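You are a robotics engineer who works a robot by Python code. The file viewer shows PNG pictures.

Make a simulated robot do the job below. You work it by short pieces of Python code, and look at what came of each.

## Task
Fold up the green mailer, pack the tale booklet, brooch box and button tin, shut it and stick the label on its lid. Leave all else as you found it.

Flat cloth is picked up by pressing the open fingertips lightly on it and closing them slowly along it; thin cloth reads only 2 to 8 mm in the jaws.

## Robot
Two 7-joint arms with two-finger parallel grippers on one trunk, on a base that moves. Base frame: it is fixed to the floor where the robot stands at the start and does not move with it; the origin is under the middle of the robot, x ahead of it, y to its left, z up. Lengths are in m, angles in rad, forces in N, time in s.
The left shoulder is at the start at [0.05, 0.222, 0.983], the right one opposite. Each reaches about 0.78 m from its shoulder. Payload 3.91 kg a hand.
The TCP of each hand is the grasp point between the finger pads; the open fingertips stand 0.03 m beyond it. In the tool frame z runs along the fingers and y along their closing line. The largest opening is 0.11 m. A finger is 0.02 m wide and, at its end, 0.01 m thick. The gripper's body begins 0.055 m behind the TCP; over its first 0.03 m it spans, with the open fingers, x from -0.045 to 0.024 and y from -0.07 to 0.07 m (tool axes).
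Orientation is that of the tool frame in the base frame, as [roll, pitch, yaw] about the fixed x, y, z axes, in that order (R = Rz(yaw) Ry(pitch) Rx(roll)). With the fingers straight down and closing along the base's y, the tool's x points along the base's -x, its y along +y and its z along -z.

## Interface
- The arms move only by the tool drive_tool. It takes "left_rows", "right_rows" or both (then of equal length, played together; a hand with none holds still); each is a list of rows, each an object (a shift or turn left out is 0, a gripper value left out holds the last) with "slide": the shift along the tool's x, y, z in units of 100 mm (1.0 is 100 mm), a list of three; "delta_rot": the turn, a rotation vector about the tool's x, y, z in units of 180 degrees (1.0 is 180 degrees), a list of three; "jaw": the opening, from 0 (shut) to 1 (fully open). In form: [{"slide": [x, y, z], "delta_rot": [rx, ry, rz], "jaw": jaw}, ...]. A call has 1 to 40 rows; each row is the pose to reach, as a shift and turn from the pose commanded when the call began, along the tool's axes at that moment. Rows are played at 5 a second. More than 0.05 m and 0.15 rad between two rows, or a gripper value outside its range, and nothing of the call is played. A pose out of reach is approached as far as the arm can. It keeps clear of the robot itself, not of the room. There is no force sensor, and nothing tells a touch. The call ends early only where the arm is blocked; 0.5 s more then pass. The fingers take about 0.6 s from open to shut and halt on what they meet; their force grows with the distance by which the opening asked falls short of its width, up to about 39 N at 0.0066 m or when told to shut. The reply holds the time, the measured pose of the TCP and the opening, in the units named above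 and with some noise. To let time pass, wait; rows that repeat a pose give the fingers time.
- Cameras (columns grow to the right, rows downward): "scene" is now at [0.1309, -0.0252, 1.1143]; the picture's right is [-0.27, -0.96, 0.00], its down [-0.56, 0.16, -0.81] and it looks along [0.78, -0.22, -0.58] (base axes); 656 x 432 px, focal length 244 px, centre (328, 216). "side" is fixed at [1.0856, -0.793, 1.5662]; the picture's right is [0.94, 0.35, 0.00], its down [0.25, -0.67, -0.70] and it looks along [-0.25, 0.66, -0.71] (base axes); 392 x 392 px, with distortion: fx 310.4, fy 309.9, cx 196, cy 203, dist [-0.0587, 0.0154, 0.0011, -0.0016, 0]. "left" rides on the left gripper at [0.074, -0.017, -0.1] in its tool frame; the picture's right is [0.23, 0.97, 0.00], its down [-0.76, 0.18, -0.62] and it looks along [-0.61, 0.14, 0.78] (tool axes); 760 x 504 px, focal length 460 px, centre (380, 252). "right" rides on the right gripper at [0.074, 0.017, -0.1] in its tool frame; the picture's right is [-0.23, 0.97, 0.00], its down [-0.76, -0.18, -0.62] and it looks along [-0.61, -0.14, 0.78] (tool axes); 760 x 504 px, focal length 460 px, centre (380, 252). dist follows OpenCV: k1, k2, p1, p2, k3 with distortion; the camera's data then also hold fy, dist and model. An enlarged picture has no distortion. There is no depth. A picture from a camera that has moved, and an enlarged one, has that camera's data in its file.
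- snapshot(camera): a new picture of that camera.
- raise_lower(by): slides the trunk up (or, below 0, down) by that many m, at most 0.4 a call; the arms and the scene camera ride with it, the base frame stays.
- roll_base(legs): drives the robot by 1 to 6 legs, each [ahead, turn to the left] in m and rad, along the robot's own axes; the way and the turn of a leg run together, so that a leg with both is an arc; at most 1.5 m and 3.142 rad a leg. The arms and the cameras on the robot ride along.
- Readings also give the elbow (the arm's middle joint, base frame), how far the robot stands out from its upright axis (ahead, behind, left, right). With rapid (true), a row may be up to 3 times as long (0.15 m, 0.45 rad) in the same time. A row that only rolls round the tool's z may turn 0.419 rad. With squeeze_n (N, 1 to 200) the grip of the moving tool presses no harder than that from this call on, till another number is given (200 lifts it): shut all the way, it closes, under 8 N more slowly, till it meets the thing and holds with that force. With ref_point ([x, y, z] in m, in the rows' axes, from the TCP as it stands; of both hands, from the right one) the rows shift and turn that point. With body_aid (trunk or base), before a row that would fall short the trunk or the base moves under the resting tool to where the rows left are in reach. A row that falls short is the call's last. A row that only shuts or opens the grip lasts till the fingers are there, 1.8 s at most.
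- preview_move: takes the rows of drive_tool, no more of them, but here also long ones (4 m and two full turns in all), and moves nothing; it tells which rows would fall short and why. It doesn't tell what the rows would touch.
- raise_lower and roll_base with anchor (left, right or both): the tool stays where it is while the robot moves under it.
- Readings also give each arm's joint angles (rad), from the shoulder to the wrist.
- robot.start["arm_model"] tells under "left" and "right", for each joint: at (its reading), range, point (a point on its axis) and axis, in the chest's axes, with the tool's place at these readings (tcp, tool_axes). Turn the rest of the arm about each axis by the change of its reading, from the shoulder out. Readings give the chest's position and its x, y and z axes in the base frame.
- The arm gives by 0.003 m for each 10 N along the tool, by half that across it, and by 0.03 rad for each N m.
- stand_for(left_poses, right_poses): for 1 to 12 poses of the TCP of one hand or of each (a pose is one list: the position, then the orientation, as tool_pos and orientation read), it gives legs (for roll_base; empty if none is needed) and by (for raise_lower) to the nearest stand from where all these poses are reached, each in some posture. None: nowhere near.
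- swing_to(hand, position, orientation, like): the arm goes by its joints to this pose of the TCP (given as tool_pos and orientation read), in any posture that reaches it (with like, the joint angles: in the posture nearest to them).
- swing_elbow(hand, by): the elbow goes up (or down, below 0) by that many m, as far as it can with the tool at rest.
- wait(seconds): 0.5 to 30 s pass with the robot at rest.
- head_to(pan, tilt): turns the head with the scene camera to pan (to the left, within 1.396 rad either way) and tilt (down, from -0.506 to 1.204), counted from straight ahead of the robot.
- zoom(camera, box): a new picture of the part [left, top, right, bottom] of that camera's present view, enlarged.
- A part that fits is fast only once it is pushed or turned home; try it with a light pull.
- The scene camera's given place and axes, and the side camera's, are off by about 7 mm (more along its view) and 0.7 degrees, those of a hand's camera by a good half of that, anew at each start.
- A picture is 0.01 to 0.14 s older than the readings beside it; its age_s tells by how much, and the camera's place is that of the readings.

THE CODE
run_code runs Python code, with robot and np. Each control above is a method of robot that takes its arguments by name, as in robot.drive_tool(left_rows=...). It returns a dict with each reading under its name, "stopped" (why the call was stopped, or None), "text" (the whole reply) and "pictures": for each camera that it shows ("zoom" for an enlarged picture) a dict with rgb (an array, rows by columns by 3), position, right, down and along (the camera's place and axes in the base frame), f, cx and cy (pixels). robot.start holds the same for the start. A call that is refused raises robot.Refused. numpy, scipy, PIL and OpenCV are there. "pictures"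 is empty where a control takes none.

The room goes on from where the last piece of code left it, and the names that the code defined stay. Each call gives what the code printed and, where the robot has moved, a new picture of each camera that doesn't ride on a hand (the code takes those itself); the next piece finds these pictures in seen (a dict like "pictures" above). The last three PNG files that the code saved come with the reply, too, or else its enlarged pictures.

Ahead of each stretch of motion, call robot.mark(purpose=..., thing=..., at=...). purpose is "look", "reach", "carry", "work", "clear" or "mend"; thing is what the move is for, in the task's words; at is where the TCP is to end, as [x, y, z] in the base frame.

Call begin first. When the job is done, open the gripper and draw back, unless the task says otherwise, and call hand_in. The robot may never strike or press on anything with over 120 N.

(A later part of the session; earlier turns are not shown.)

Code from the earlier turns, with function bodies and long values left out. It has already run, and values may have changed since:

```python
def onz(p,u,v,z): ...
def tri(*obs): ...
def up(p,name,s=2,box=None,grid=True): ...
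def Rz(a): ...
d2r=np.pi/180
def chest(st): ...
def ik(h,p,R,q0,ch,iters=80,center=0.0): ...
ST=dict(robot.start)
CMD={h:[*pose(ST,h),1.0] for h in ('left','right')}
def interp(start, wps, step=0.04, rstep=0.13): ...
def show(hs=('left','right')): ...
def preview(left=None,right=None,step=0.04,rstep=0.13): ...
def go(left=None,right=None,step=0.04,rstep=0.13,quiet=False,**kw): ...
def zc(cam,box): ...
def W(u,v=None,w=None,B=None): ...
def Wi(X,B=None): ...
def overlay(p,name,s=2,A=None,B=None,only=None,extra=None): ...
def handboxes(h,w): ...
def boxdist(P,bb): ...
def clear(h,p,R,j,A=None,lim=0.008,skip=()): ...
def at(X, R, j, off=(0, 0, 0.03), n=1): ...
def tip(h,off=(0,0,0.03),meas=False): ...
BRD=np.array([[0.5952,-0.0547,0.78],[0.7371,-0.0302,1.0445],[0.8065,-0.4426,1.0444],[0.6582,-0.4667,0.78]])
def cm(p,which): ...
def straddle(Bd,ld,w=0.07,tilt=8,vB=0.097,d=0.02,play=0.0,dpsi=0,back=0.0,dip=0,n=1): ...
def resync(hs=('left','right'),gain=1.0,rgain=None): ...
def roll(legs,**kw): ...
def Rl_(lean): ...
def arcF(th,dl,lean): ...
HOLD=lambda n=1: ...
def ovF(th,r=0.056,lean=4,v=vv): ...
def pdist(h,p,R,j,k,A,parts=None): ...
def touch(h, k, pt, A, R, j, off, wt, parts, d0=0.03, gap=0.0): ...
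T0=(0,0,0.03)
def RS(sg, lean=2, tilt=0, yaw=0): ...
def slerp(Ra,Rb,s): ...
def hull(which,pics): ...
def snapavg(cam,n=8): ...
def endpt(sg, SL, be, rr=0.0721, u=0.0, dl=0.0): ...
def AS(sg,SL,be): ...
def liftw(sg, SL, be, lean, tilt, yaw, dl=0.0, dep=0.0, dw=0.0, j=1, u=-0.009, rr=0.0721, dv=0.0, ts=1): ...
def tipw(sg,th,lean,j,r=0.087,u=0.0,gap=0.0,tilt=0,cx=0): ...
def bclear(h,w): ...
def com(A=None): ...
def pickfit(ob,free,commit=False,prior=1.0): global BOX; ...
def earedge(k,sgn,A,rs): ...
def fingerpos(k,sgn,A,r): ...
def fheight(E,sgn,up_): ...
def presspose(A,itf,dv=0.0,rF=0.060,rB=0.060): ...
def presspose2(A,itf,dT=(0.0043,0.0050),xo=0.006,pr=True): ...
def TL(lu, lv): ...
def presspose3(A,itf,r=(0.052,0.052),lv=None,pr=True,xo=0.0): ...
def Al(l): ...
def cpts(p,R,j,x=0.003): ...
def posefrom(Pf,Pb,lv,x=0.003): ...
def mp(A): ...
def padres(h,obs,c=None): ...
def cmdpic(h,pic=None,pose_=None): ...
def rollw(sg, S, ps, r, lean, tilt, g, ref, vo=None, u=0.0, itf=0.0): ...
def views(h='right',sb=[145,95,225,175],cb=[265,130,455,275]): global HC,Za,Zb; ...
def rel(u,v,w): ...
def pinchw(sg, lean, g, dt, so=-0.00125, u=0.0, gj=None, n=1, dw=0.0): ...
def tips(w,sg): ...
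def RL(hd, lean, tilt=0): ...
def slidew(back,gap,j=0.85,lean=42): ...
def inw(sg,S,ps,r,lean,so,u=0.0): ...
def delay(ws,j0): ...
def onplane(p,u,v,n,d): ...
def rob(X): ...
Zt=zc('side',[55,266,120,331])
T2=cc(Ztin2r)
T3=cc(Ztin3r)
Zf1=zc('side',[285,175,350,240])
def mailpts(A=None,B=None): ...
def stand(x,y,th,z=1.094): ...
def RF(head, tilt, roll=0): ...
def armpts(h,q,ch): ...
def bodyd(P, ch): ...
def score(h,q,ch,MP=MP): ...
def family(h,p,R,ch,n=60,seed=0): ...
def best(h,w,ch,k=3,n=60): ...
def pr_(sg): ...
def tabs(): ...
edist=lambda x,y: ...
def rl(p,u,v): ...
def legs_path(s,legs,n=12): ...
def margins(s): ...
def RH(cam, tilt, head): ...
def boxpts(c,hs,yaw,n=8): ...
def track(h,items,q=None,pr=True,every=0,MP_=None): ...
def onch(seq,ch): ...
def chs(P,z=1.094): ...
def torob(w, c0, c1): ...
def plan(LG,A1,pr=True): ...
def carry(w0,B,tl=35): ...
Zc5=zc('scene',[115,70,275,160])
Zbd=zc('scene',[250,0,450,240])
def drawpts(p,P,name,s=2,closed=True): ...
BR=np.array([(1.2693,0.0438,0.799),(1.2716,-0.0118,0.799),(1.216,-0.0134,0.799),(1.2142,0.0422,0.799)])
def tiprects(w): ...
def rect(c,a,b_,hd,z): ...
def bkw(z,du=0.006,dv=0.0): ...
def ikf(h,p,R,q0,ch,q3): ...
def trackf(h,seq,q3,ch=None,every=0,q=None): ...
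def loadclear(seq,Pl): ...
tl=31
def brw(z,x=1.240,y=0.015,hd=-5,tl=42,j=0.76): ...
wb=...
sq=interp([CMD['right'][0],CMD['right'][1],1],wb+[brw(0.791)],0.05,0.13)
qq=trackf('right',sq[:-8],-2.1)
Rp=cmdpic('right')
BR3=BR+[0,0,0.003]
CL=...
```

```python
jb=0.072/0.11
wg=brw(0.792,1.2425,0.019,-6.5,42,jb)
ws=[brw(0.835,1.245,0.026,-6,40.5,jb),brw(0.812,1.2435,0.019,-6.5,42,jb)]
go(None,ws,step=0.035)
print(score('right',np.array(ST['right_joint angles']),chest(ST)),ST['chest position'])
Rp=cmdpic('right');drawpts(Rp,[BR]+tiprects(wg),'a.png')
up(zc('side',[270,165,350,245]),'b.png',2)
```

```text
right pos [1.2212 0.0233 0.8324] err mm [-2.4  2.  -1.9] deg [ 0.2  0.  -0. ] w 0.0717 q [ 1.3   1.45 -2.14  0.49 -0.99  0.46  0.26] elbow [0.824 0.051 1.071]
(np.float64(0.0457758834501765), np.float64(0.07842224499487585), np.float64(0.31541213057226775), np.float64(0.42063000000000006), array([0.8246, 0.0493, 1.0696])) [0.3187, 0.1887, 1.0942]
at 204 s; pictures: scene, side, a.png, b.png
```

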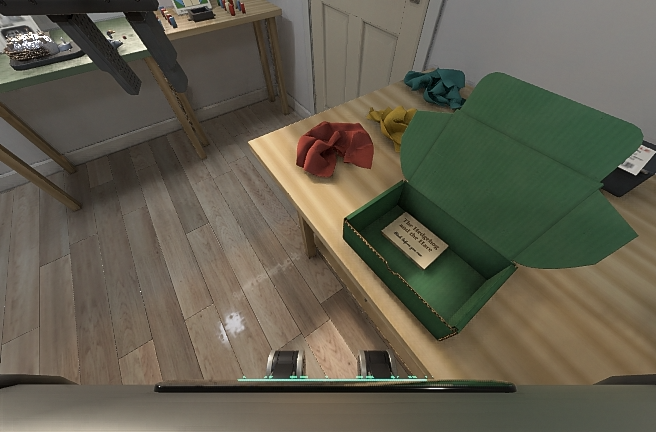

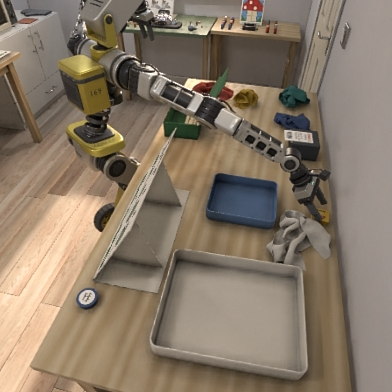

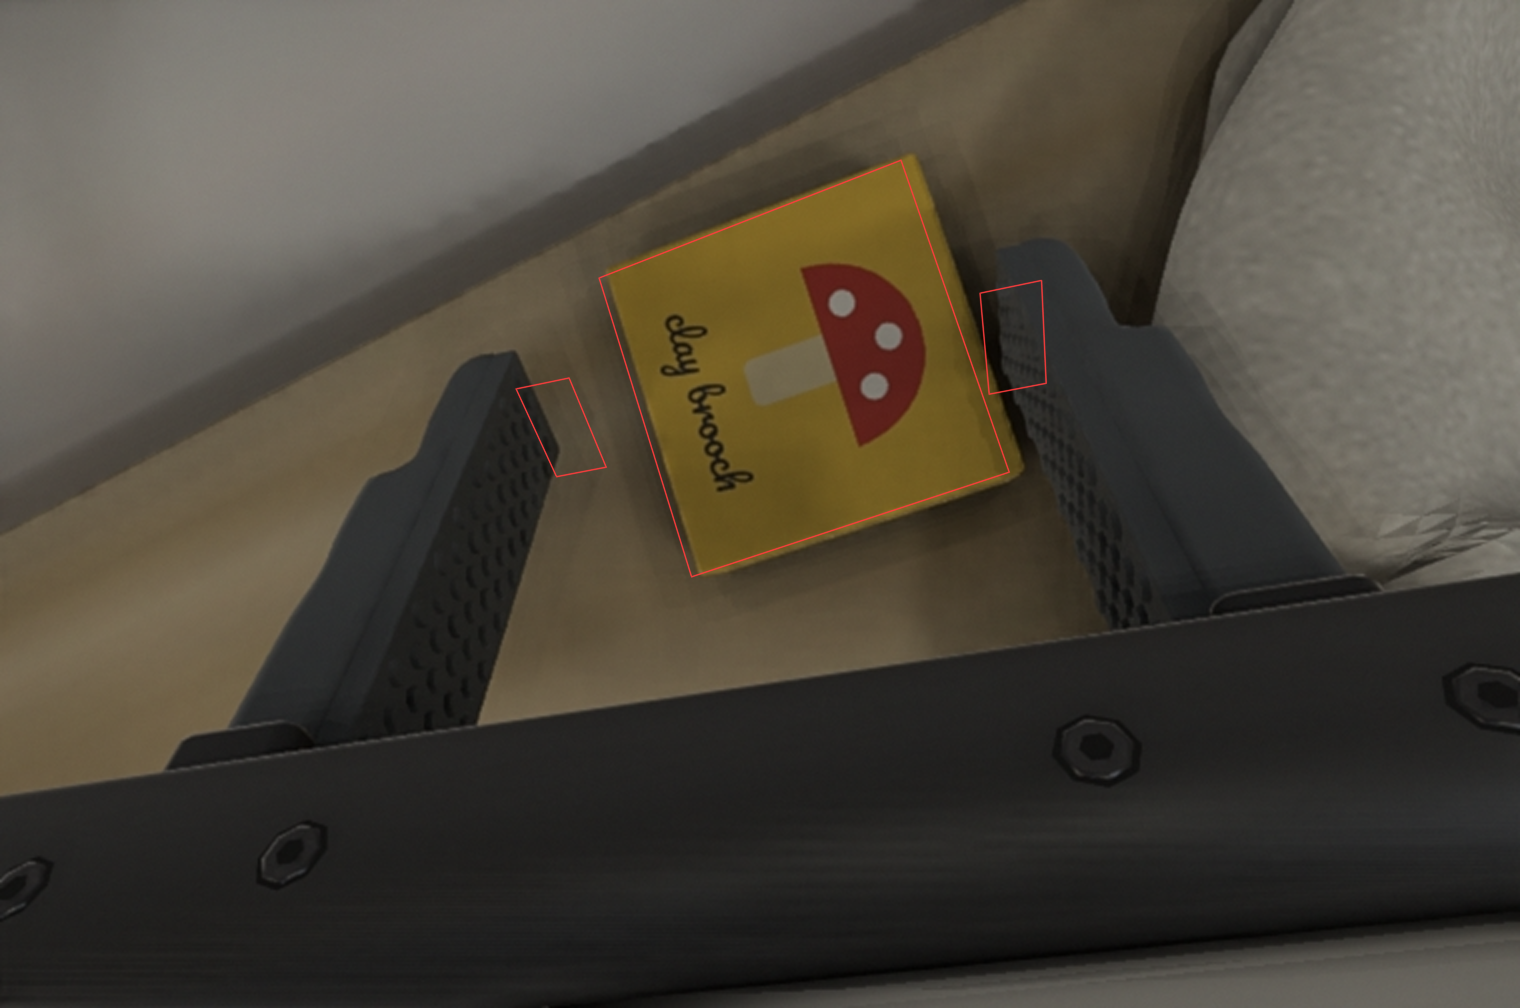

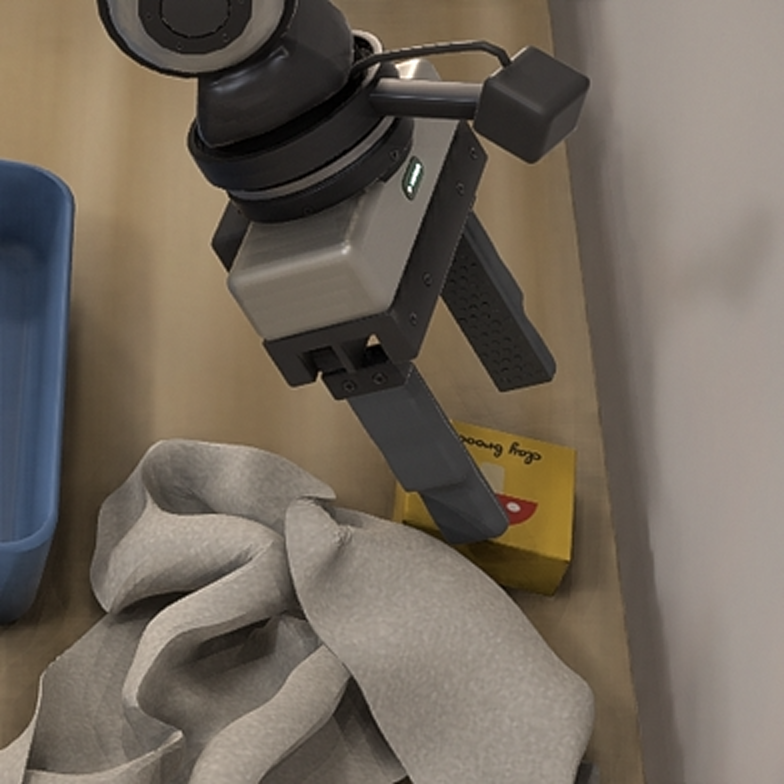

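```python
wg=brw(0.7935,1.2435,0.0155,-6,42,jb)
go(None,[brw(0.806,1.2437,0.0157,-6,42,jb),wg],quiet=True)
go(None,[(None,None,0.0,1)],squeeze_n=12)
Rp=cmdpic('right');drawpts(Rp,[BR],'a.png')
up(zc('side',[270,165,350,245]),'b.png',2)
```

```text
right pos [1.2222 0.0191 0.8137] err mm [-1.3  1.5 -2.1] deg [ 0.1 -0.1 -0.1] w 0.0551 q [ 1.08  1.38 -2.07  0.38 -0.7   0.44  0.08] elbow [0.824 0.063 1.049]
at 207 s; pictures: scene, side, a.png, b.png
```

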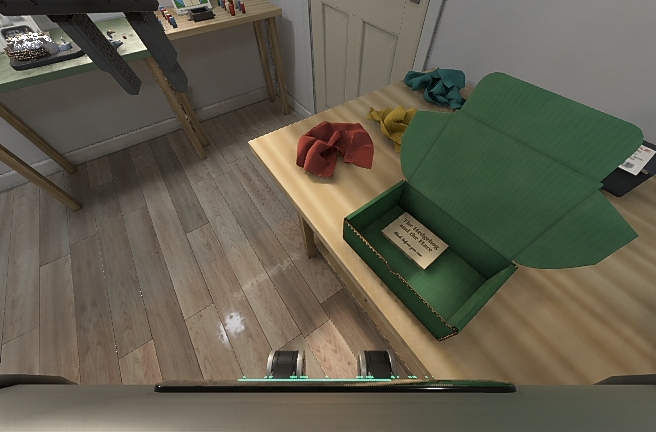

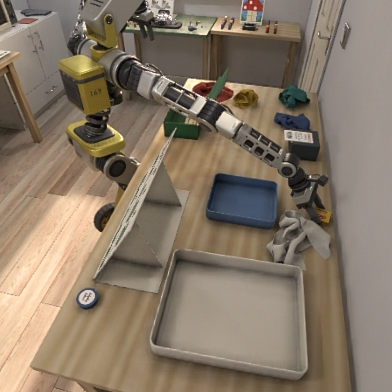

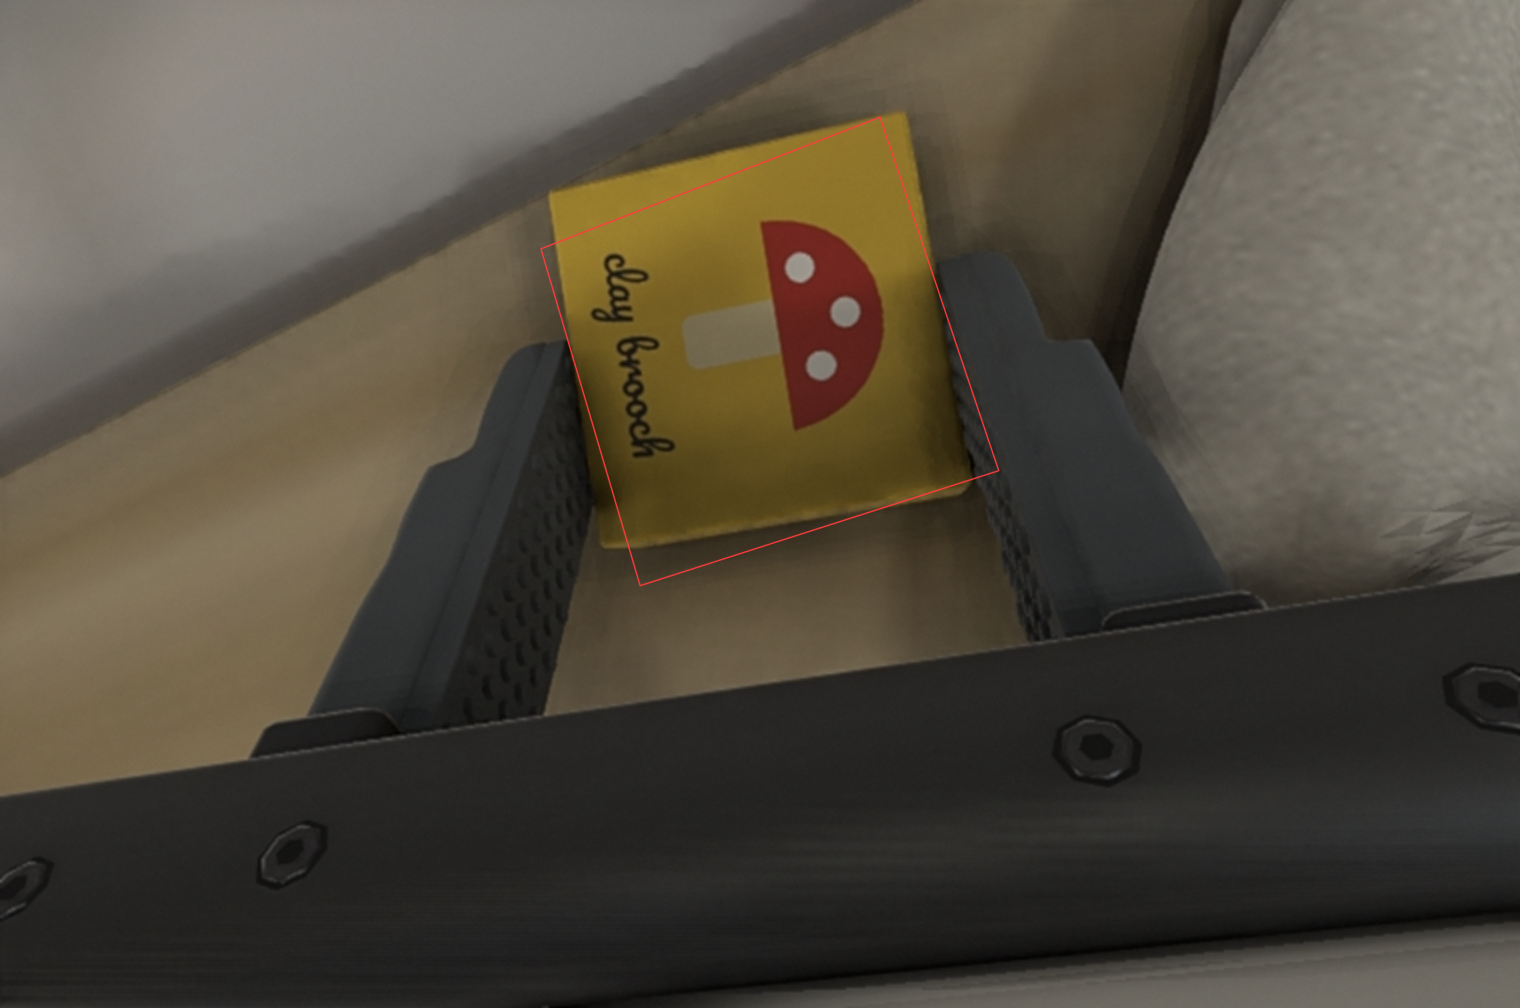

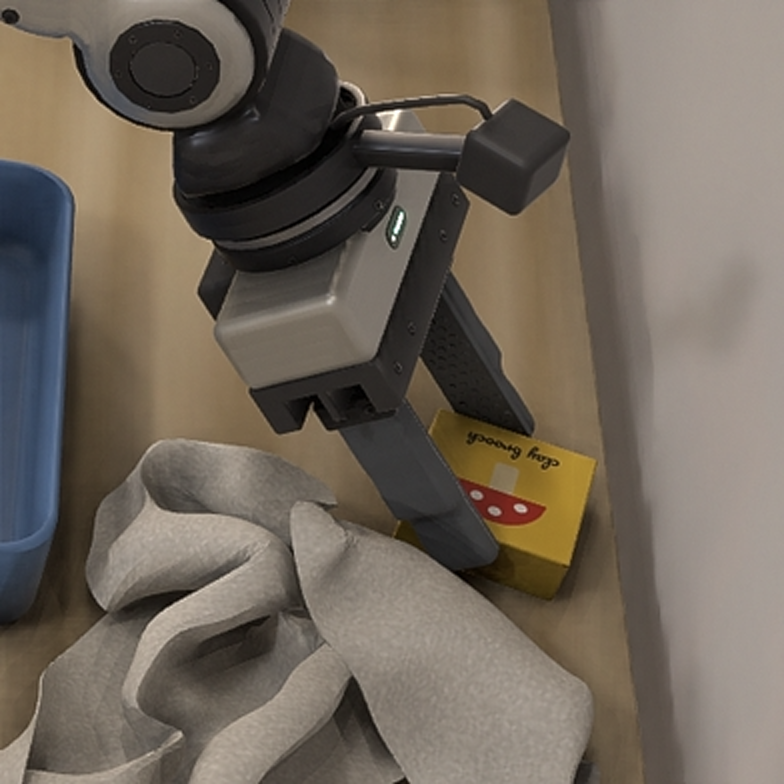

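```python
C=np.array([onz(Rp,u/2,v/2,0.8015) for u,v in [(549,192),(905,113),(968,490),(602,547)]]);cbr=C.mean(0);print(cbr,np.linalg.norm(C-np.roll(C,1,0),axis=1),tip('right'),CMD['right'][0]+CMD['right'][1]@np.array(T0))
PL=(boxpts([cbr[0],cbr[1],0.792],(0.0275,0.0275,0.0098),-6)-CMD['right'][0])@CMD['right'][1]
Zbk=zc('scene',[360,190,480,290]);up(Zbk,'a.png',2)
for tl_,hd_,u_ in ((42,13,0.038),(39,13,0.038),(37,13,0.038),(39,20,0.036)):
    w=at(W(u_,0.028,0.0205),RF(hd_,tl_),0.66,T0);print(tl_,hd_,clear('right',*w[:3],lim=0.012),'low',Wi(PL@w[1].T+w[0]).min(0).round(4),Wi(PL@w[1].T+w[0]).max(0).round(4))
    trackf('right',[w],-2.15,q=np.array([1.7,0.41,-2.15,2.22,-2.02,1.59,2.78]))
```

```text
[1.2454 0.0154 0.8015] [0.0555 0.055  0.0558 0.0543] [ 0.5641 -0.4992  0.0105] [1.2435 0.0155 0.7935]
42 13 [('F', 'block', 5.5)] low [ 0.0115 -0.0002  0.0092] [0.0682 0.0565 0.0288]
q3 -2.15 ik -0.0001 board 0.200 mailer 0.023 body 0.085 lim 0.12 [ 1.65  0.3  -2.15  2.22 -2.06  1.79  2.88] [0.73 0.36 1.11]
39 13 [('F', 'block', 11.3)] low [ 0.0109 -0.0002  0.0077] [0.0686 0.0565 0.0301]
q3 -2.15 ik -0.0000 board 0.200 mailer 0.028 body 0.090 lim 0.15 [ 1.68  0.33 -2.15  2.23 -2.04  1.73  2.86] [0.74 0.36 1.11]
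37 13 [] low [ 0.0106 -0.0003  0.0067] [0.0688 0.0565 0.031 ]
q3 -2.15 ik -0.0000 board 0.200 mailer 0.031 body 0.094 lim 0.17 [ 1.7   0.35 -2.15  2.23 -2.03  1.69  2.84] [0.74 0.35 1.12]
39 20 [('F', 'block', 8.6)] low [ 0.0059 -0.0031  0.0077] [0.0696 0.0598 0.0301]
q3 -2.15 ik -0.0000 board 0.200 mailer 0.019 body 0.077 lim 0.23 [ 1.66  0.36 -2.15  2.29 -2.14  1.74  2.78] [0.75 0.35 1.11]
at 207 s; pictures: a.png
```

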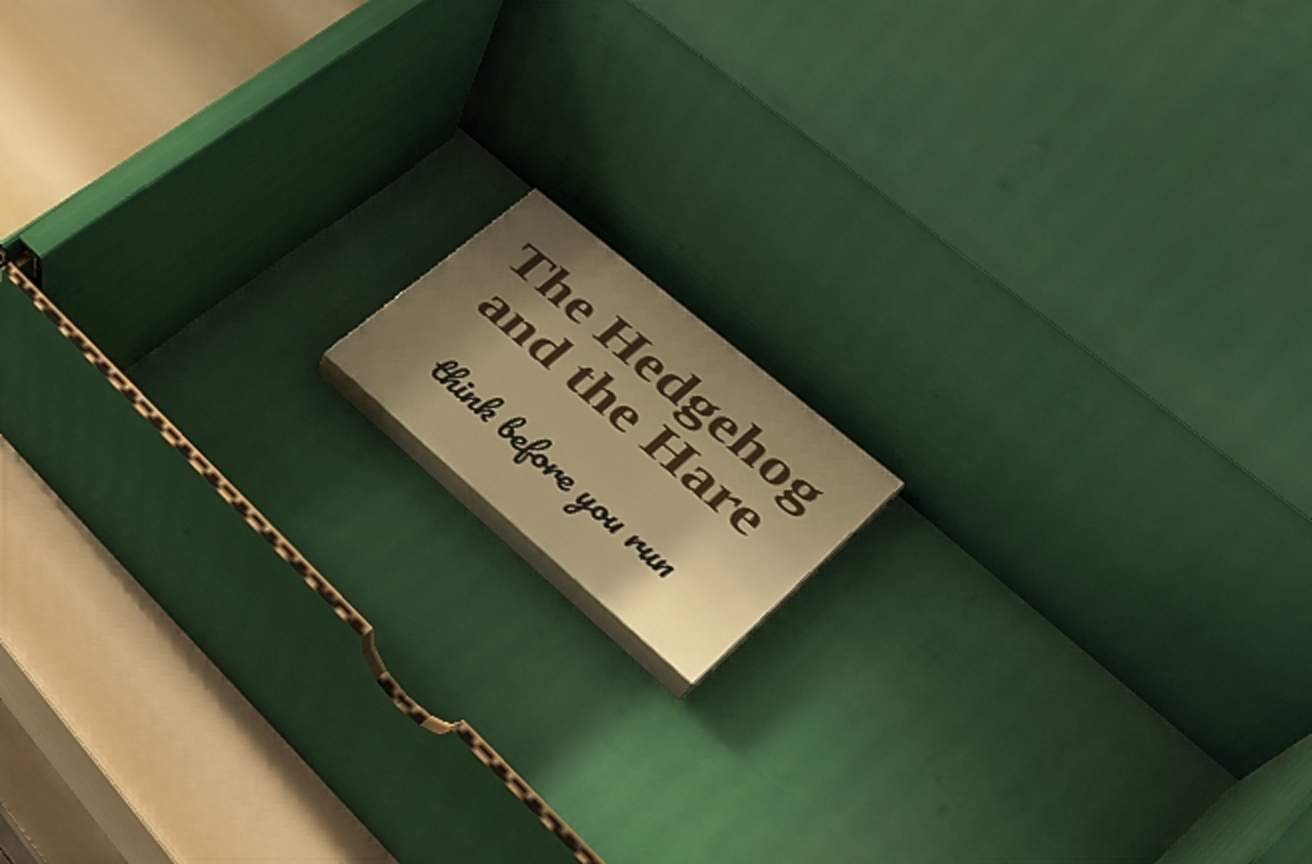

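```python
cw=[at([1.243,0.021,0.825],RF(-6,41.5),0,T0),at([1.238,0.085,0.875],RF(0,39),0,T0),at([1.208,0.23,0.94],RF(10,37),0,T0),at([1.095,0.39,1.04],RF(20,36),0,T0),at(W(0.30,0.03,0.30),RF(22,36),0,T0),at(W(0.165,0.03,0.308),RF(20,36),0,T0),at(W(0.085,0.03,0.26),RF(17,37),0,T0),at(W(0.048,0.028,0.16),RF(14,38),0,T0),at(W(0.038,0.028,0.09),RF(13,39),0,T0),at(W(0.037,0.028,0.06),RF(13,39.5),0,T0)]
wpl=at(W(0.037,0.028,0.0205),RF(13,40),0,T0)
sq=[(s[0],s[1],0.5) for s in interp(CMD['right'],cw+[wpl],0.05,0.13)]
track('right',onch(sq,chest(ST)));loadclear(sq,PL);trackf('right',sq[:-2],-2.0)
r=preview(None,cw+[wpl],0.05,0.13);assert 'every row' in r['text']
robot.mark(purpose='carry',thing='brooch box',at=wpl[0].tolist())
go(None,cw,step=0.05)
q=np.array(ST['right_joint angles']);print(score('right',q,chest(ST)));trackf('right',[wpl],q[2])
Rp=cmdpic('right');overlay(Rp,'a.png',2);up(zc('side',[140,40,260,160]),'b.png',2)
```

```text
right 29 rows: ik -0.0002 arm-board 0.037 arm-mailer 0.029 body 0.084 lim 0.09 hand-mailer 0.010 hand-things 0.039 dq -0.39 
    q [ 1.68  0.31 -2.16  2.22 -2.04  1.74  2.87] elbow [0.735 0.361 1.114]
load-mailer [0.524, 0.504, 0.486, 0.466, 0.449, 0.434, 0.414, 0.383, 0.354, 0.328, 0.305, 0.285, 0.246, 0.208, 0.171, 0.135, 0.1, 0.063, 0.043, 0.042, 0.025, 0.049, 0.044, 0.04, 0.035, 0.023, 0.011, 0.008, 0.008] load-things 0.019
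q3 -2.0 ik -0.0001 board 0.036 mailer 0.065 body 0.084 lim 0.18 [ 1.82  0.39 -2.    2.31 -1.86  1.81  2.78] [0.75 0.34 1.16]
29 rows: every row is in reach
right pos [0.6039 0.4277 0.864 ] err mm [-1.9  1.2 -2.1] deg [ 0.1 -0.   0.1] w 0.0551 q [ 1.87  0.27 -2.19  2.26 -1.89  1.64  2.88] elbow [0.72  0.357 1.173]
(np.float64(0.20073038850664637), np.float64(0.08327328121328775), np.float64(0.09051602300363275), np.float64(0.12697000000000003), array([0.7222, 0.3589, 1.1719]))
q3 -2.187 ik -0.0000 board 0.201 mailer 0.038 body 0.088 lim 0.12 [ 1.7   0.29 -2.19  2.22 -2.03  1.71  2.89] [0.73 0.36 1.12]
at 213 s; pictures: scene, side, a.png, b.png
```

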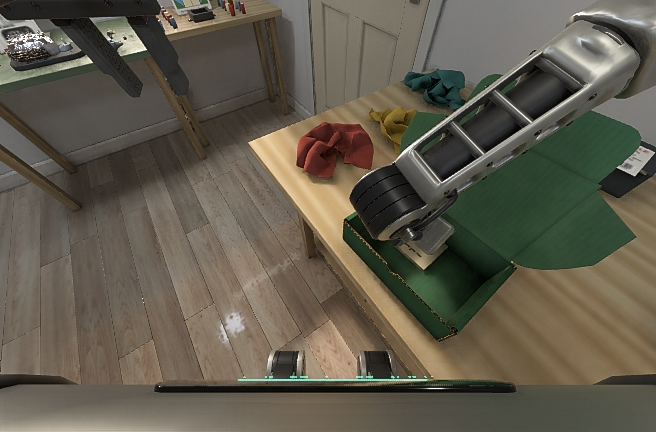

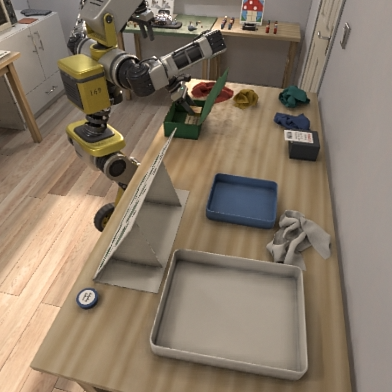

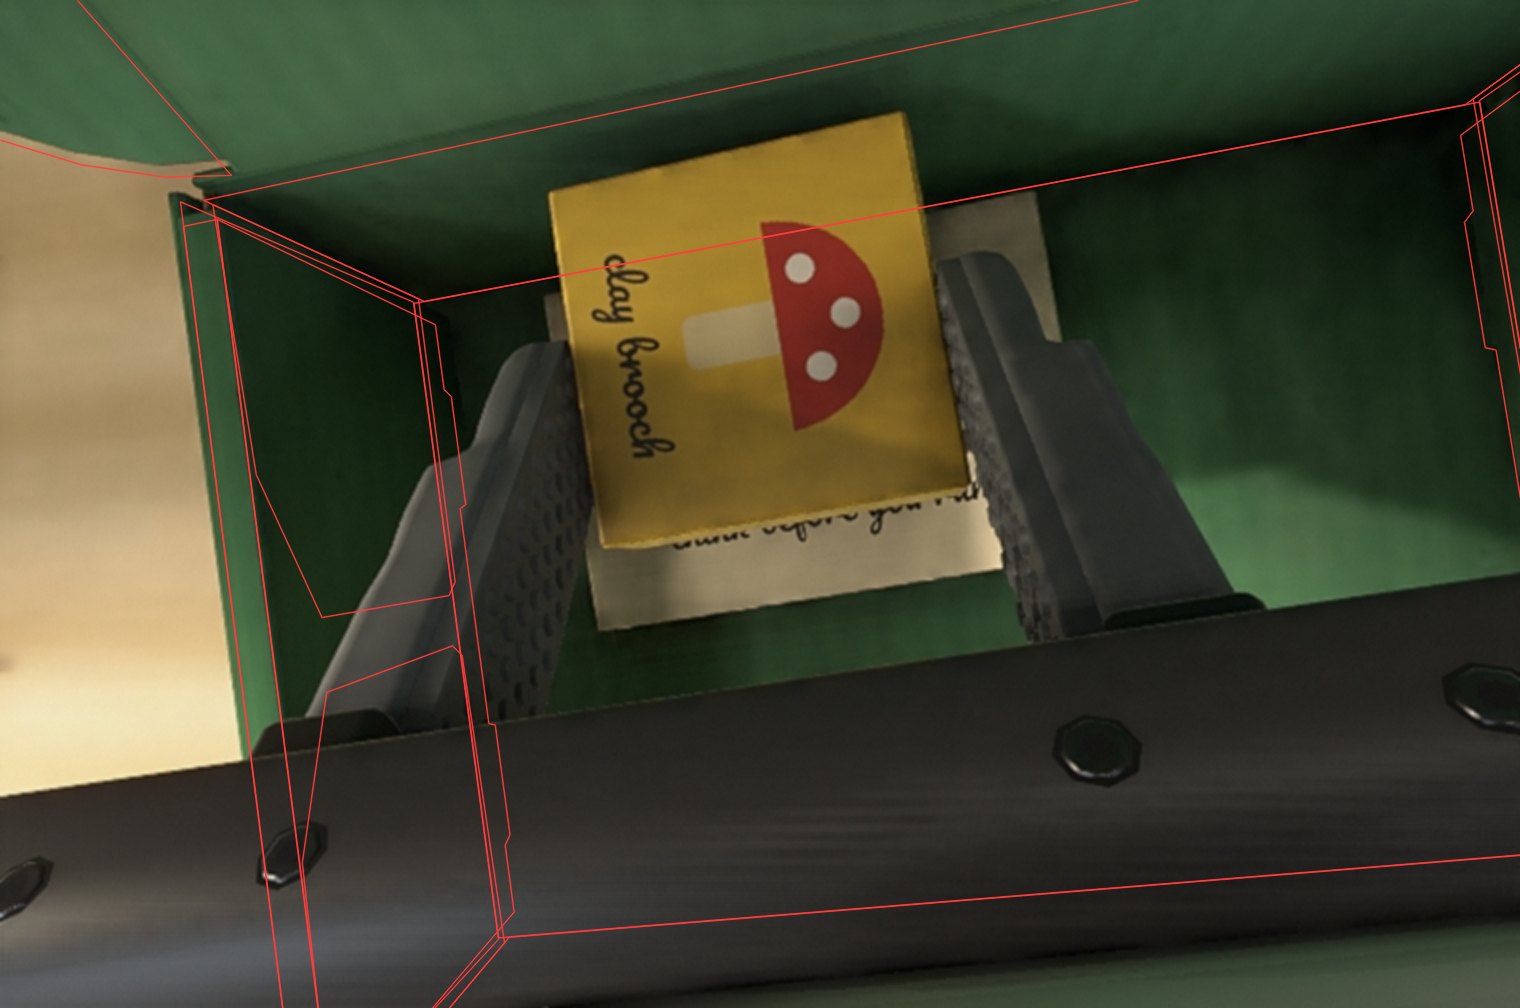

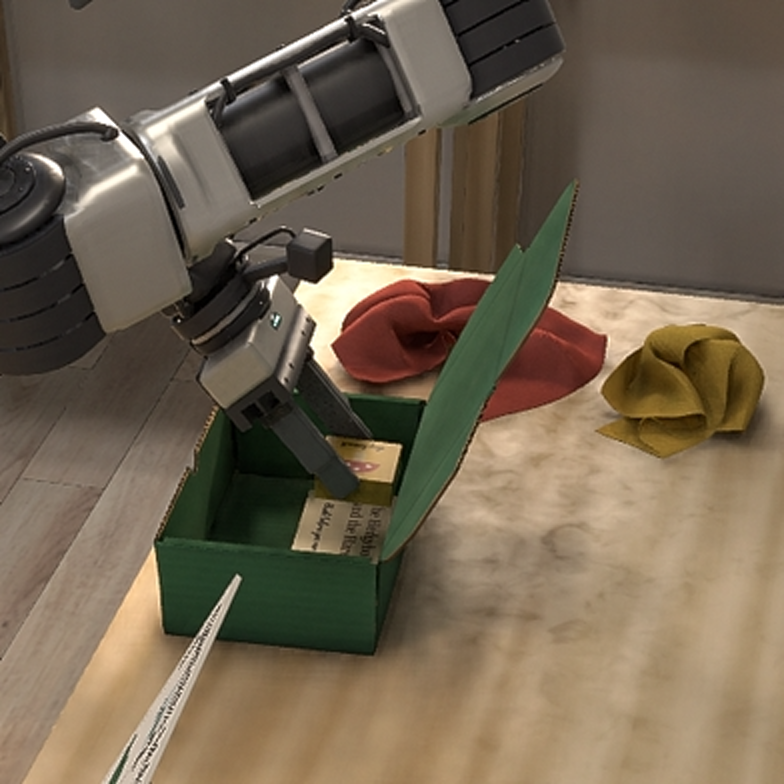

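```python
go(None,[at(W(0.037,0.028,0.033),RF(13,40),0,T0),at(W(0.037,0.028,0.0215),RF(13,40),0,T0)])
Rp=cmdpic('right');overlay(Rp,'a.png',1);up(zc('side',[165,85,225,145]),'b.png',2)
print('board corner',tri((Zt,682/3,252/3),(T2,1148/2,276/2),(T3,315/2,666/2)))
up(Zbd,'c.png',2)
print(BRD)
TIN=np.array([0.6825,-0.5235,0.789])
res=[]
for th in (-25,-10,5):
    ch=stand(0.3172,0.1886,th);sh=ch[0]+ch[1]@[0.05,-0.222,0]
    for hd_ in range(-100,41,10):
        for tl_ in (10,15,20,25,30,35,40,45):
            R=RF(hd_,tl_);w=at(TIN+[0,0,-0.007+0.01*np.sin(tl_*d2r)]+0.006*np.array([np.cos(hd_*d2r),np.sin(hd_*d2r),0]),R,0.072/0.11,T0)
            d=np.linalg.norm(w[0]-R[:,2]*0.19-sh)
            if d<0.572: res.append((bclear('right',w),th,hd_,tl_,round(d,3)))
res.sort(reverse=True)
for r_ in res[:22]: print(r_)
```

```text
right pos [0.6038 0.4269 0.8266] err mm [-1.8  0.4 -0.9] deg [ 0.1 -0.4 -0.1] w 0.0548 q [ 1.76  0.24 -2.24  2.21 -1.99  1.65  2.92] elbow [0.717 0.369 1.141]
board corner (array([ 0.6597, -0.4683,  0.7842]), [0.0006, 0.0023, 0.0023])
[[ 0.5952 -0.0547  0.78  ]
 [ 0.7371 -0.0302  1.0445]
 [ 0.8065 -0.4426  1.0444]
 [ 0.6582 -0.4667  0.78  ]]
((0.012, 'fin-'), 5, 10, 45, np.float64(0.562))
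((0.012, 'fin-'), -10, 10, 45, np.float64(0.571))
((0.012, 'block'), 5, -100, 10, np.float64(0.561))
((0.011, 'fin-'), 5, 10, 40, np.float64(0.561))
((0.011, 'fin-'), -10, 10, 40, np.float64(0.571))
((0.011, 'body'), 5, -80, 10, np.float64(0.555))
((0.01, 'fin-'), 5, 10, 35, np.float64(0.56))
((0.01, 'block'), 5, -90, 10, np.float64(0.558))
((0.009, 'fin-'), 5, 10, 30, np.float64(0.561))
((0.008, 'fin-'), 5, 10, 25, np.float64(0.563))
((0.008, 'fin-'), 5, 10, 20, np.float64(0.565))
((0.008, 'fin-'), 5, 10, 15, np.float64(0.569))
((0.008, 'fin-'), 5, -20, 10, np.float64(0.56))
((0.007, 'rail'), 5, -10, 10, np.float64(0.564))
((0.007, 'rail'), 5, -30, 15, np.float64(0.542))
((0.007, 'rail'), -10, -30, 15, np.float64(0.563))
((0.007, 'fin-'), 5, 0, 45, np.float64(0.538))
((0.007, 'fin-'), 5, 0, 40, np.float64(0.538))
((0.007, 'fin-'), 5, 0, 35, np.float64(0.541))
((0.007, 'fin-'), 5, 0, 30, np.float64(0.544))
((0.007, 'fin-'), 5, 0, 25, np.float64(0.548))
((0.007, 'fin-'), 5, 0, 20, np.float64(0.554))
at 214 s; pictures: scene, side, a.png, b.png, c.png
```

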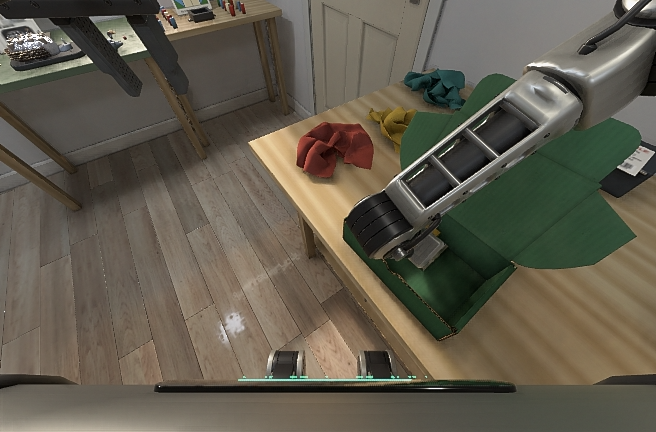

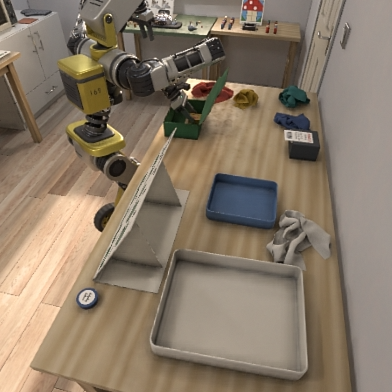

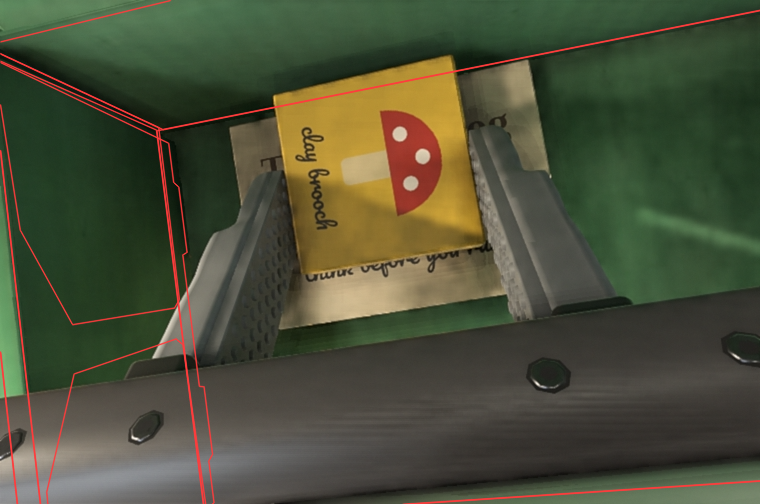

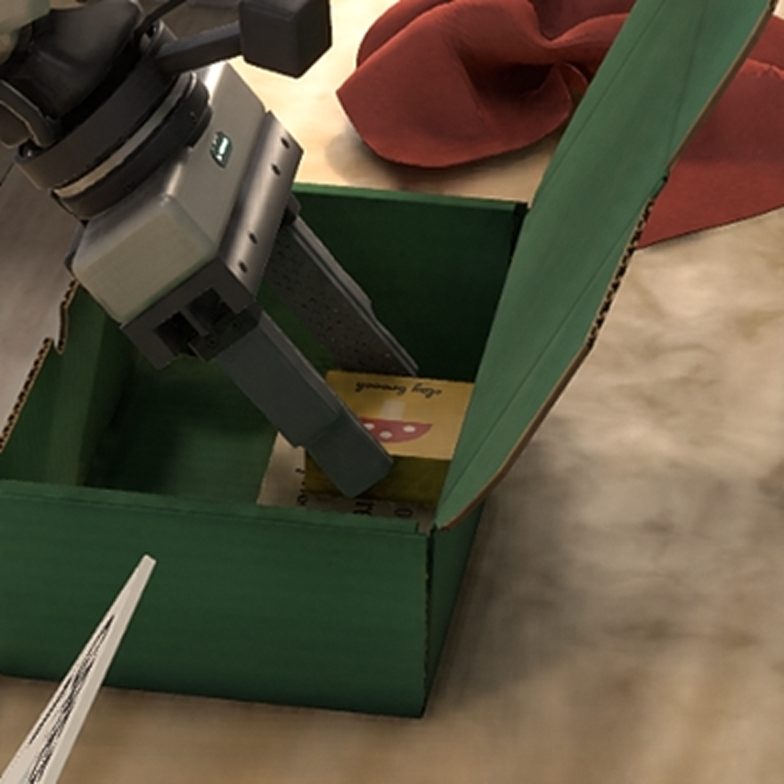

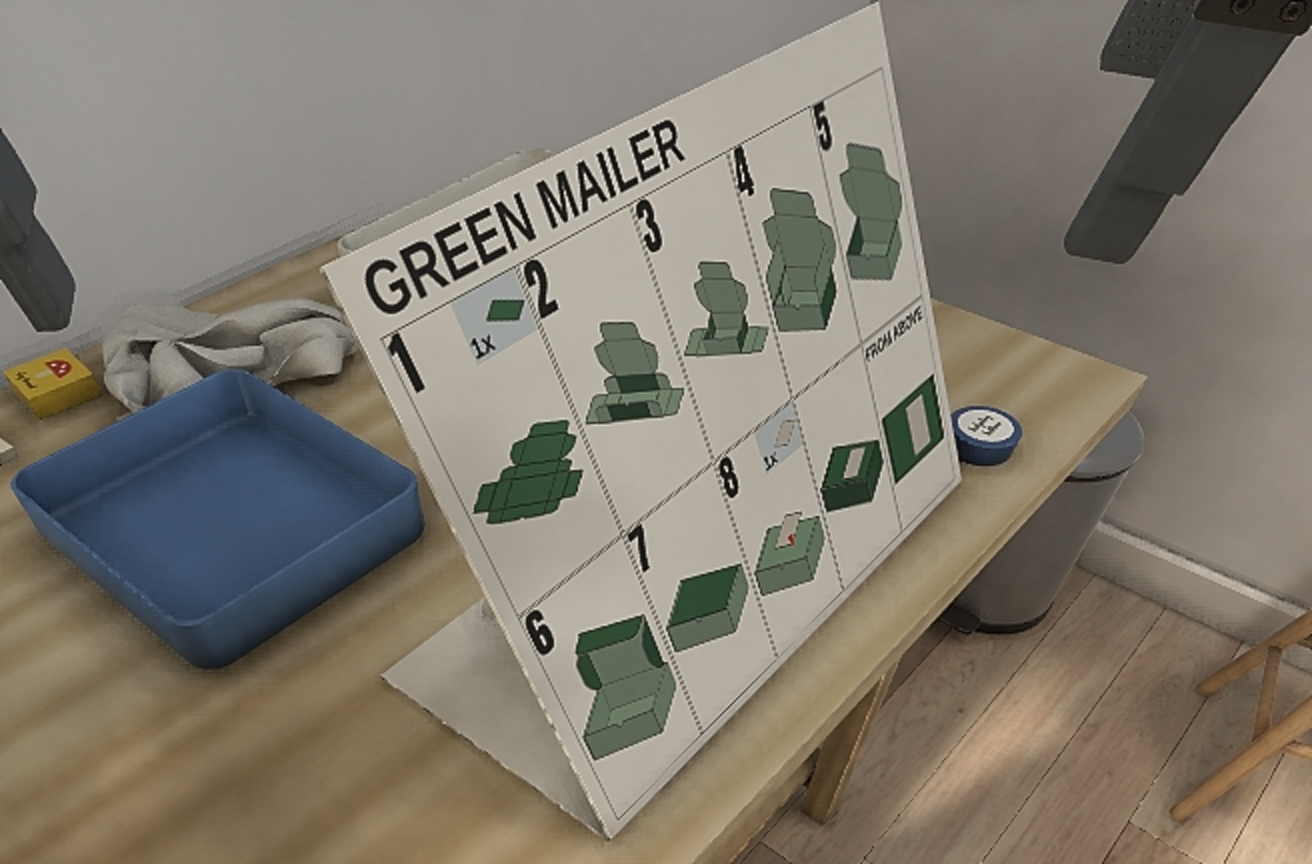

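```python
jt=0.072/0.11
cur=ST['robot x, y, heading'];c0=stand(cur[0],cur[1],cur[2]/d2r);c1=stand(cur[0],cur[1],5)
HR=at([0.578,0.432,0.99],RF(42,8),jt,T0)
wu=[(None,None,jt,1),at(W(0.035,0.028,0.06),RF(14,39),jt,T0),at(W(0.02,0.03,0.14),RF(26,26),jt,T0),HR]
q1=track('right',onch(interp(CMD['right'],wu,0.05,0.148),chest(ST)),every=3)
P_=legs_path(cur,[(0,5*d2r-cur[2])],16);print(np.array([margins(s) for s in P_]).min(0))
track('right',[(torob(HR,c,c0),c) for c in chs(P_)],q1);track('left',[(torob(tuple(CMD['left']),c,c0),c) for c in chs(P_)])
H1=torob(HR,c1,c0);print(H1[0]+H1[1]@np.array(T0))
def tnw(z,du=0.005,dv=-0.003,hd=10,tl=25,j=jt): return at(np.array([TIN[0],TIN[1],z])+Rz(hd*d2r)@[du,dv,0],RF(hd,tl),j,T0)
wt=[at([0.665,-0.10,0.985],RF(-8,10),jt,T0),at([0.675,-0.32,0.955],RF(2,16),jt,T0),at([0.67,-0.48,0.89],RF(8,22),jt,T0),tnw(0.83,0.0,-0.004)]
sq=interp(H1[:3],wt+[tnw(0.787)],0.05,0.148)
q2=track('right',onch(sq,c1),q1,every=2);print([bclear('right',s)[0] for s in sq])
```

```text
2 [ 1.94  0.39 -2.1   2.34 -1.83  1.61  2.72] elbow [0.74 0.33 1.19] [-0.     0.2    0.1    0.089  0.175  0.037  0.15  -0.132]
    5 [ 2.11  0.63 -1.87  2.34 -1.51  1.51  2.21] elbow [0.78 0.26 1.22] [-0.     0.194  0.138  0.09   0.173  0.081  0.179 -0.2  ]
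right 8 rows: ik -0.0000 arm-board 0.189 arm-mailer 0.059 body 0.082 lim 0.09 hand-mailer 0.011 hand-things 0.147 dq -0.20 
    q [ 2.14  0.7  -1.74  2.21 -1.24  1.52  1.84] elbow [0.787 0.24  1.223]
[0.0208 0.0195]
right 16 rows: ik -0.0000 arm-board 0.100 arm-mailer 0.157 body 0.116 lim 0.31 hand-mailer 0.081 hand-things 0.094 dq -0.01 
    q [ 2.14  0.7  -1.73  2.21 -1.23  1.53  1.84] elbow [ 0.605 -0.186  1.222]
left 16 rows: ik -0.0000 arm-board 0.454 arm-mailer 0.217 body 0.153 lim 0.18 hand-mailer 0.084 hand-things 0.222 dq -0.01 
    q [ 2.    0.88 -1.37  2.06  1.82 -1.83  1.3 ] elbow [0.513 0.646 1.183]
[0.6609 0.0927 0.99  ]
    1 [ 2.17  1.08 -1.77  2.33 -1.29  1.62  1.52] elbow [ 0.54 -0.27  1.18] [-0.     0.146  0.328  0.132  0.187  0.231  0.037 -0.196]
    3 [ 2.2   1.45 -1.78  2.31 -1.39  1.74  1.1 ] elbow [ 0.46 -0.32  1.12] [-0.     0.147  0.353  0.176  0.198  0.322  0.025 -0.223]
    5 [ 2.21  1.72 -1.78  2.21 -1.52  1.78  0.66] elbow [ 0.4  -0.33  1.08] [-0.     0.15   0.353  0.239  0.223  0.403  0.03  -0.22 ]
    7 [ 2.21  1.87 -1.78  2.01 -1.62  1.76  0.23] elbow [ 0.36 -0.32  1.05] [-0.     0.155  0.353  0.3    0.246  0.487  0.036 -0.209]
    9 [ 2.2   1.93 -1.8   1.75 -1.67  1.67 -0.15] elbow [ 0.34 -0.32  1.04] [-0.     0.161  0.353  0.308  0.339  0.567  0.04  -0.179]
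    11 [ 2.21  1.92 -1.86  1.42 -1.65  1.53 -0.51] elbow [ 0.35 -0.32  1.04] [-0.     0.166  0.353  0.308  0.473  0.642  0.039 -0.182]
    13 [ 2.26  1.81 -2.09  1.02 -1.47  1.34 -0.85] elbow [ 0.38 -0.32  1.05] [-0.     0.159  0.353  0.315  0.476  0.703  0.022 -0.186]
    15 [ 1.89  1.54 -2.54  0.69 -0.59  1.01 -1.26] elbow [ 0.44 -0.32  1.08] [-0.     0.128  0.353  0.319  0.03   0.723  0.011 -0.564]
right 16 rows: ik -0.0002 arm-board 0.128 arm-mailer 0.298 body 0.122 lim 0.03 hand-mailer 0.188 hand-things 0.011 dq -0.56 
    q [ 1.89  1.54 -2.54  0.69 -0.59  1.01 -1.26] elbow [ 0.436 -0.322  1.085]
[0.054, 0.037, 0.03, 0.025, 0.027, 0.03, 0.033, 0.036, 0.04, 0.04, 0.039, 0.039, 0.039, 0.022, 0.019, 0.011]
at 214 s; pictures: none, as the robot has not moved
```

```python
robot.mark(purpose='clear',thing='brooch box',at=HR[0].tolist())
HR=at([0.572,0.428,0.99],RF(44,8),jt,T0);wu[-1]=HR
go(None,wu,step=0.05,rstep=0.148,squeeze_n=200)
up(zc('scene',[330,170,530,345]),'a.png',2)
robot.mark(purpose='reach',thing='button tin',at=tnw(0.787)[0].tolist())
roll([[0.0,-1.0*d2r-cur[2]]])
s=ST['robot x, y, heading'];print(s,edist(*s[:2]),margins(s));show()
wt=[at([0.655,-0.11,0.985],RF(-10,10),jt,T0),at([0.668,-0.32,0.955],RF(2,16),jt,T0),at([0.665,-0.48,0.89],RF(8,22),jt,T0),tnw(0.83,0.0,-0.004)]
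sq=interp(CMD['right'],wt+[tnw(0.787)],0.05,0.148);track('right',onch(sq,chest(ST)));print([bclear('right',s)[0] for s in sq])
preview(None,wt+[tnw(0.787)],0.05,0.148);
```

```text
right pos [0.5672 0.4256 1.0178] err mm [-1.8  0.5 -1.9] deg [-0.1 -0.1  0.1] w 0.0719 q [ 2.12  0.68 -1.7   2.23 -1.24  1.54  1.85] elbow [0.786 0.248 1.217]
base [0.3172 0.1886 1.11  ] -> [ 0.3157  0.1879 -0.013 ] None
left resync [ 2.   1.8 -0.5] [ 0.04 -0.06 -0.04]
right resync [ 1.7  2.8 -1.7] [-0.05 -0.03 -0.08]
[0.3157, 0.1879, -0.013] 0.19523692496422637 (np.float64(0.12155985604256882), np.float64(0.06238686098396715))
left pos [0.6932 0.372  1.0983] err mm [0.3 0.2 0.1] deg [ 0.  -0.   0.1] w 0.0402 q [ 2.    0.88 -1.37  2.06  1.82 -1.83  1.29] elbow [0.558 0.623 1.184]
right pos [0.6396 0.0667 1.0185] err mm [ 0.7  1.7 -0.2] deg [ 0.1 -0.  -0.1] w 0.0719 q [ 2.12  0.69 -1.7   2.23 -1.24  1.54  1.85] elbow [ 0.576 -0.209  1.216]
right 16 rows: ik -0.0002 arm-board 0.127 arm-mailer 0.317 body 0.117 lim 0.20 hand-mailer 0.215 hand-things 0.011 dq -0.41 
    q [ 1.64  1.38 -2.33  0.65 -0.53  1.   -1.25] elbow [ 0.433 -0.325  1.085]
[0.059, 0.054, 0.032, 0.033, 0.035, 0.038, 0.041, 0.043, 0.045, 0.045, 0.045, 0.044, 0.043, 0.025, 0.019, 0.011]
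16 rows: every row is in reach
at 220 s; pictures: scene, side, a.png
```

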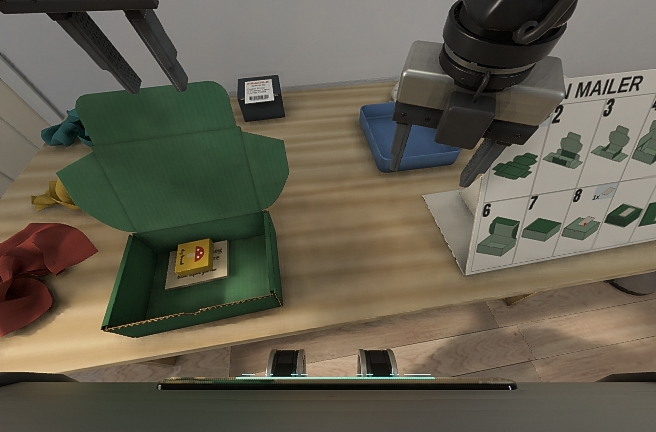

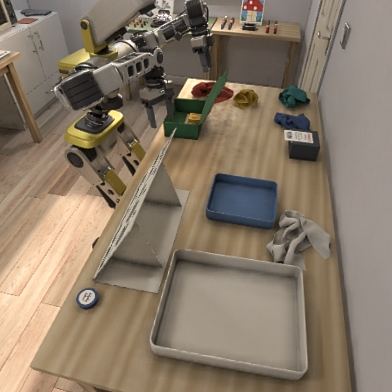

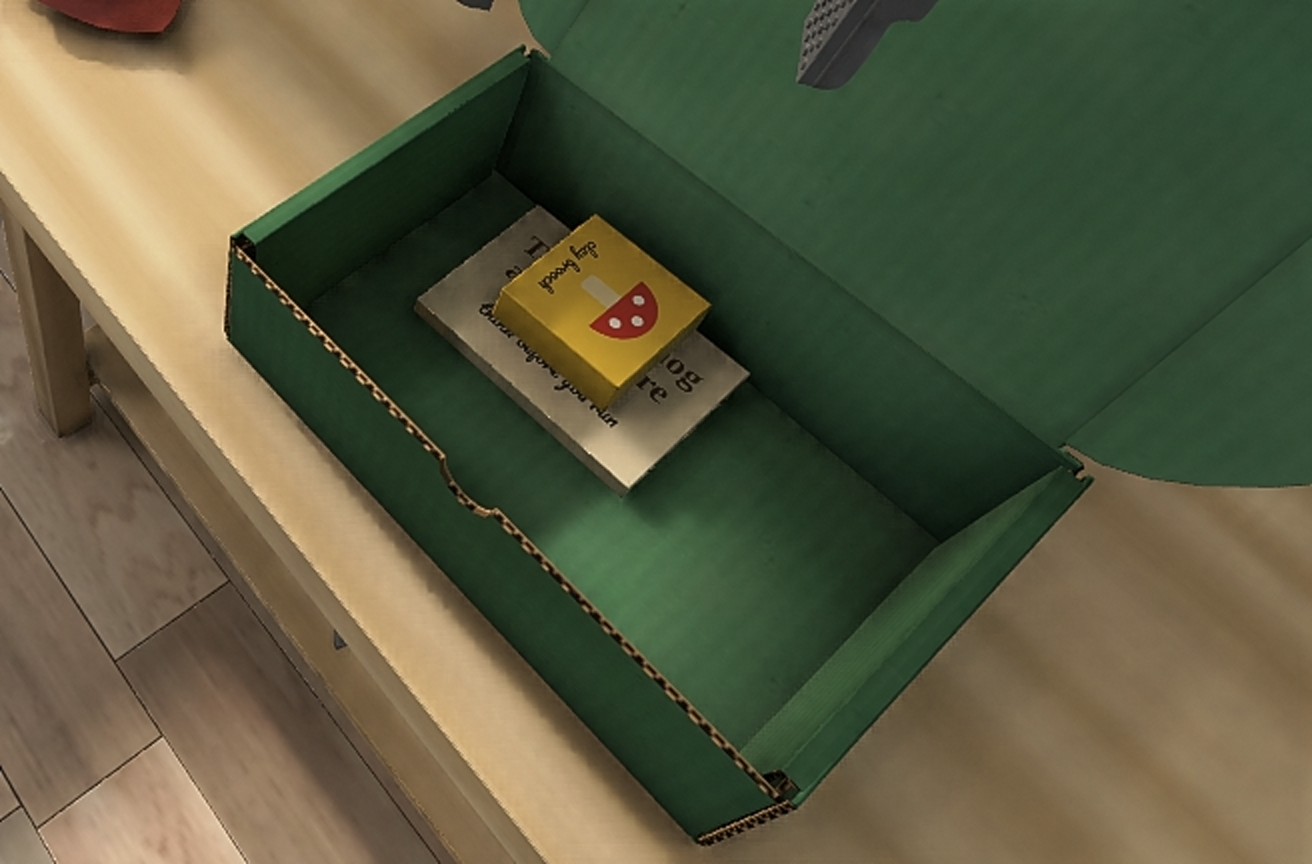

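```python
Zd4=zc('scene',[225,68,300,125]);up(Zd4,'c.png',2)
go(None,wt,step=0.05,rstep=0.148)
print(score('right',np.array(ST['right_joint angles']),chest(ST)),ST['chest position'])
def circ(c,r,z): return np.array([[c[0]+r*np.cos(a),c[1]+r*np.sin(a),z] for a in np.linspace(0,2*np.pi,36,endpoint=False)])
Rp=cmdpic('right');drawpts(Rp,[circ(TIN,0.0283,0.797),BRD[[3,3]]+[[0,0,0.004],[0,0,0.005]]]+tiprects(tnw(0.787)),'a.png')
up(zc('side',[30,220,160,350]),'b.png',2)
```

```text
right pos [ 0.6699 -0.5282  0.8553] err mm [-0.8  1.4 -1.9] deg [-0.1 -0.2 -0.2] w 0.0719 q [ 1.76  1.49 -2.11  0.76 -0.91  1.1  -1.09] elbow [ 0.402 -0.333  1.089]
(np.float64(0.15173720974328764), np.float64(0.30174134378120515), np.float64(0.3175905027909773), np.float64(0.45763), array([ 0.4038, -0.3313,  1.0896])) [0.3187, 0.1873, 1.0923]
at 223 s; pictures: scene, side, c.png, a.png, b.png
```

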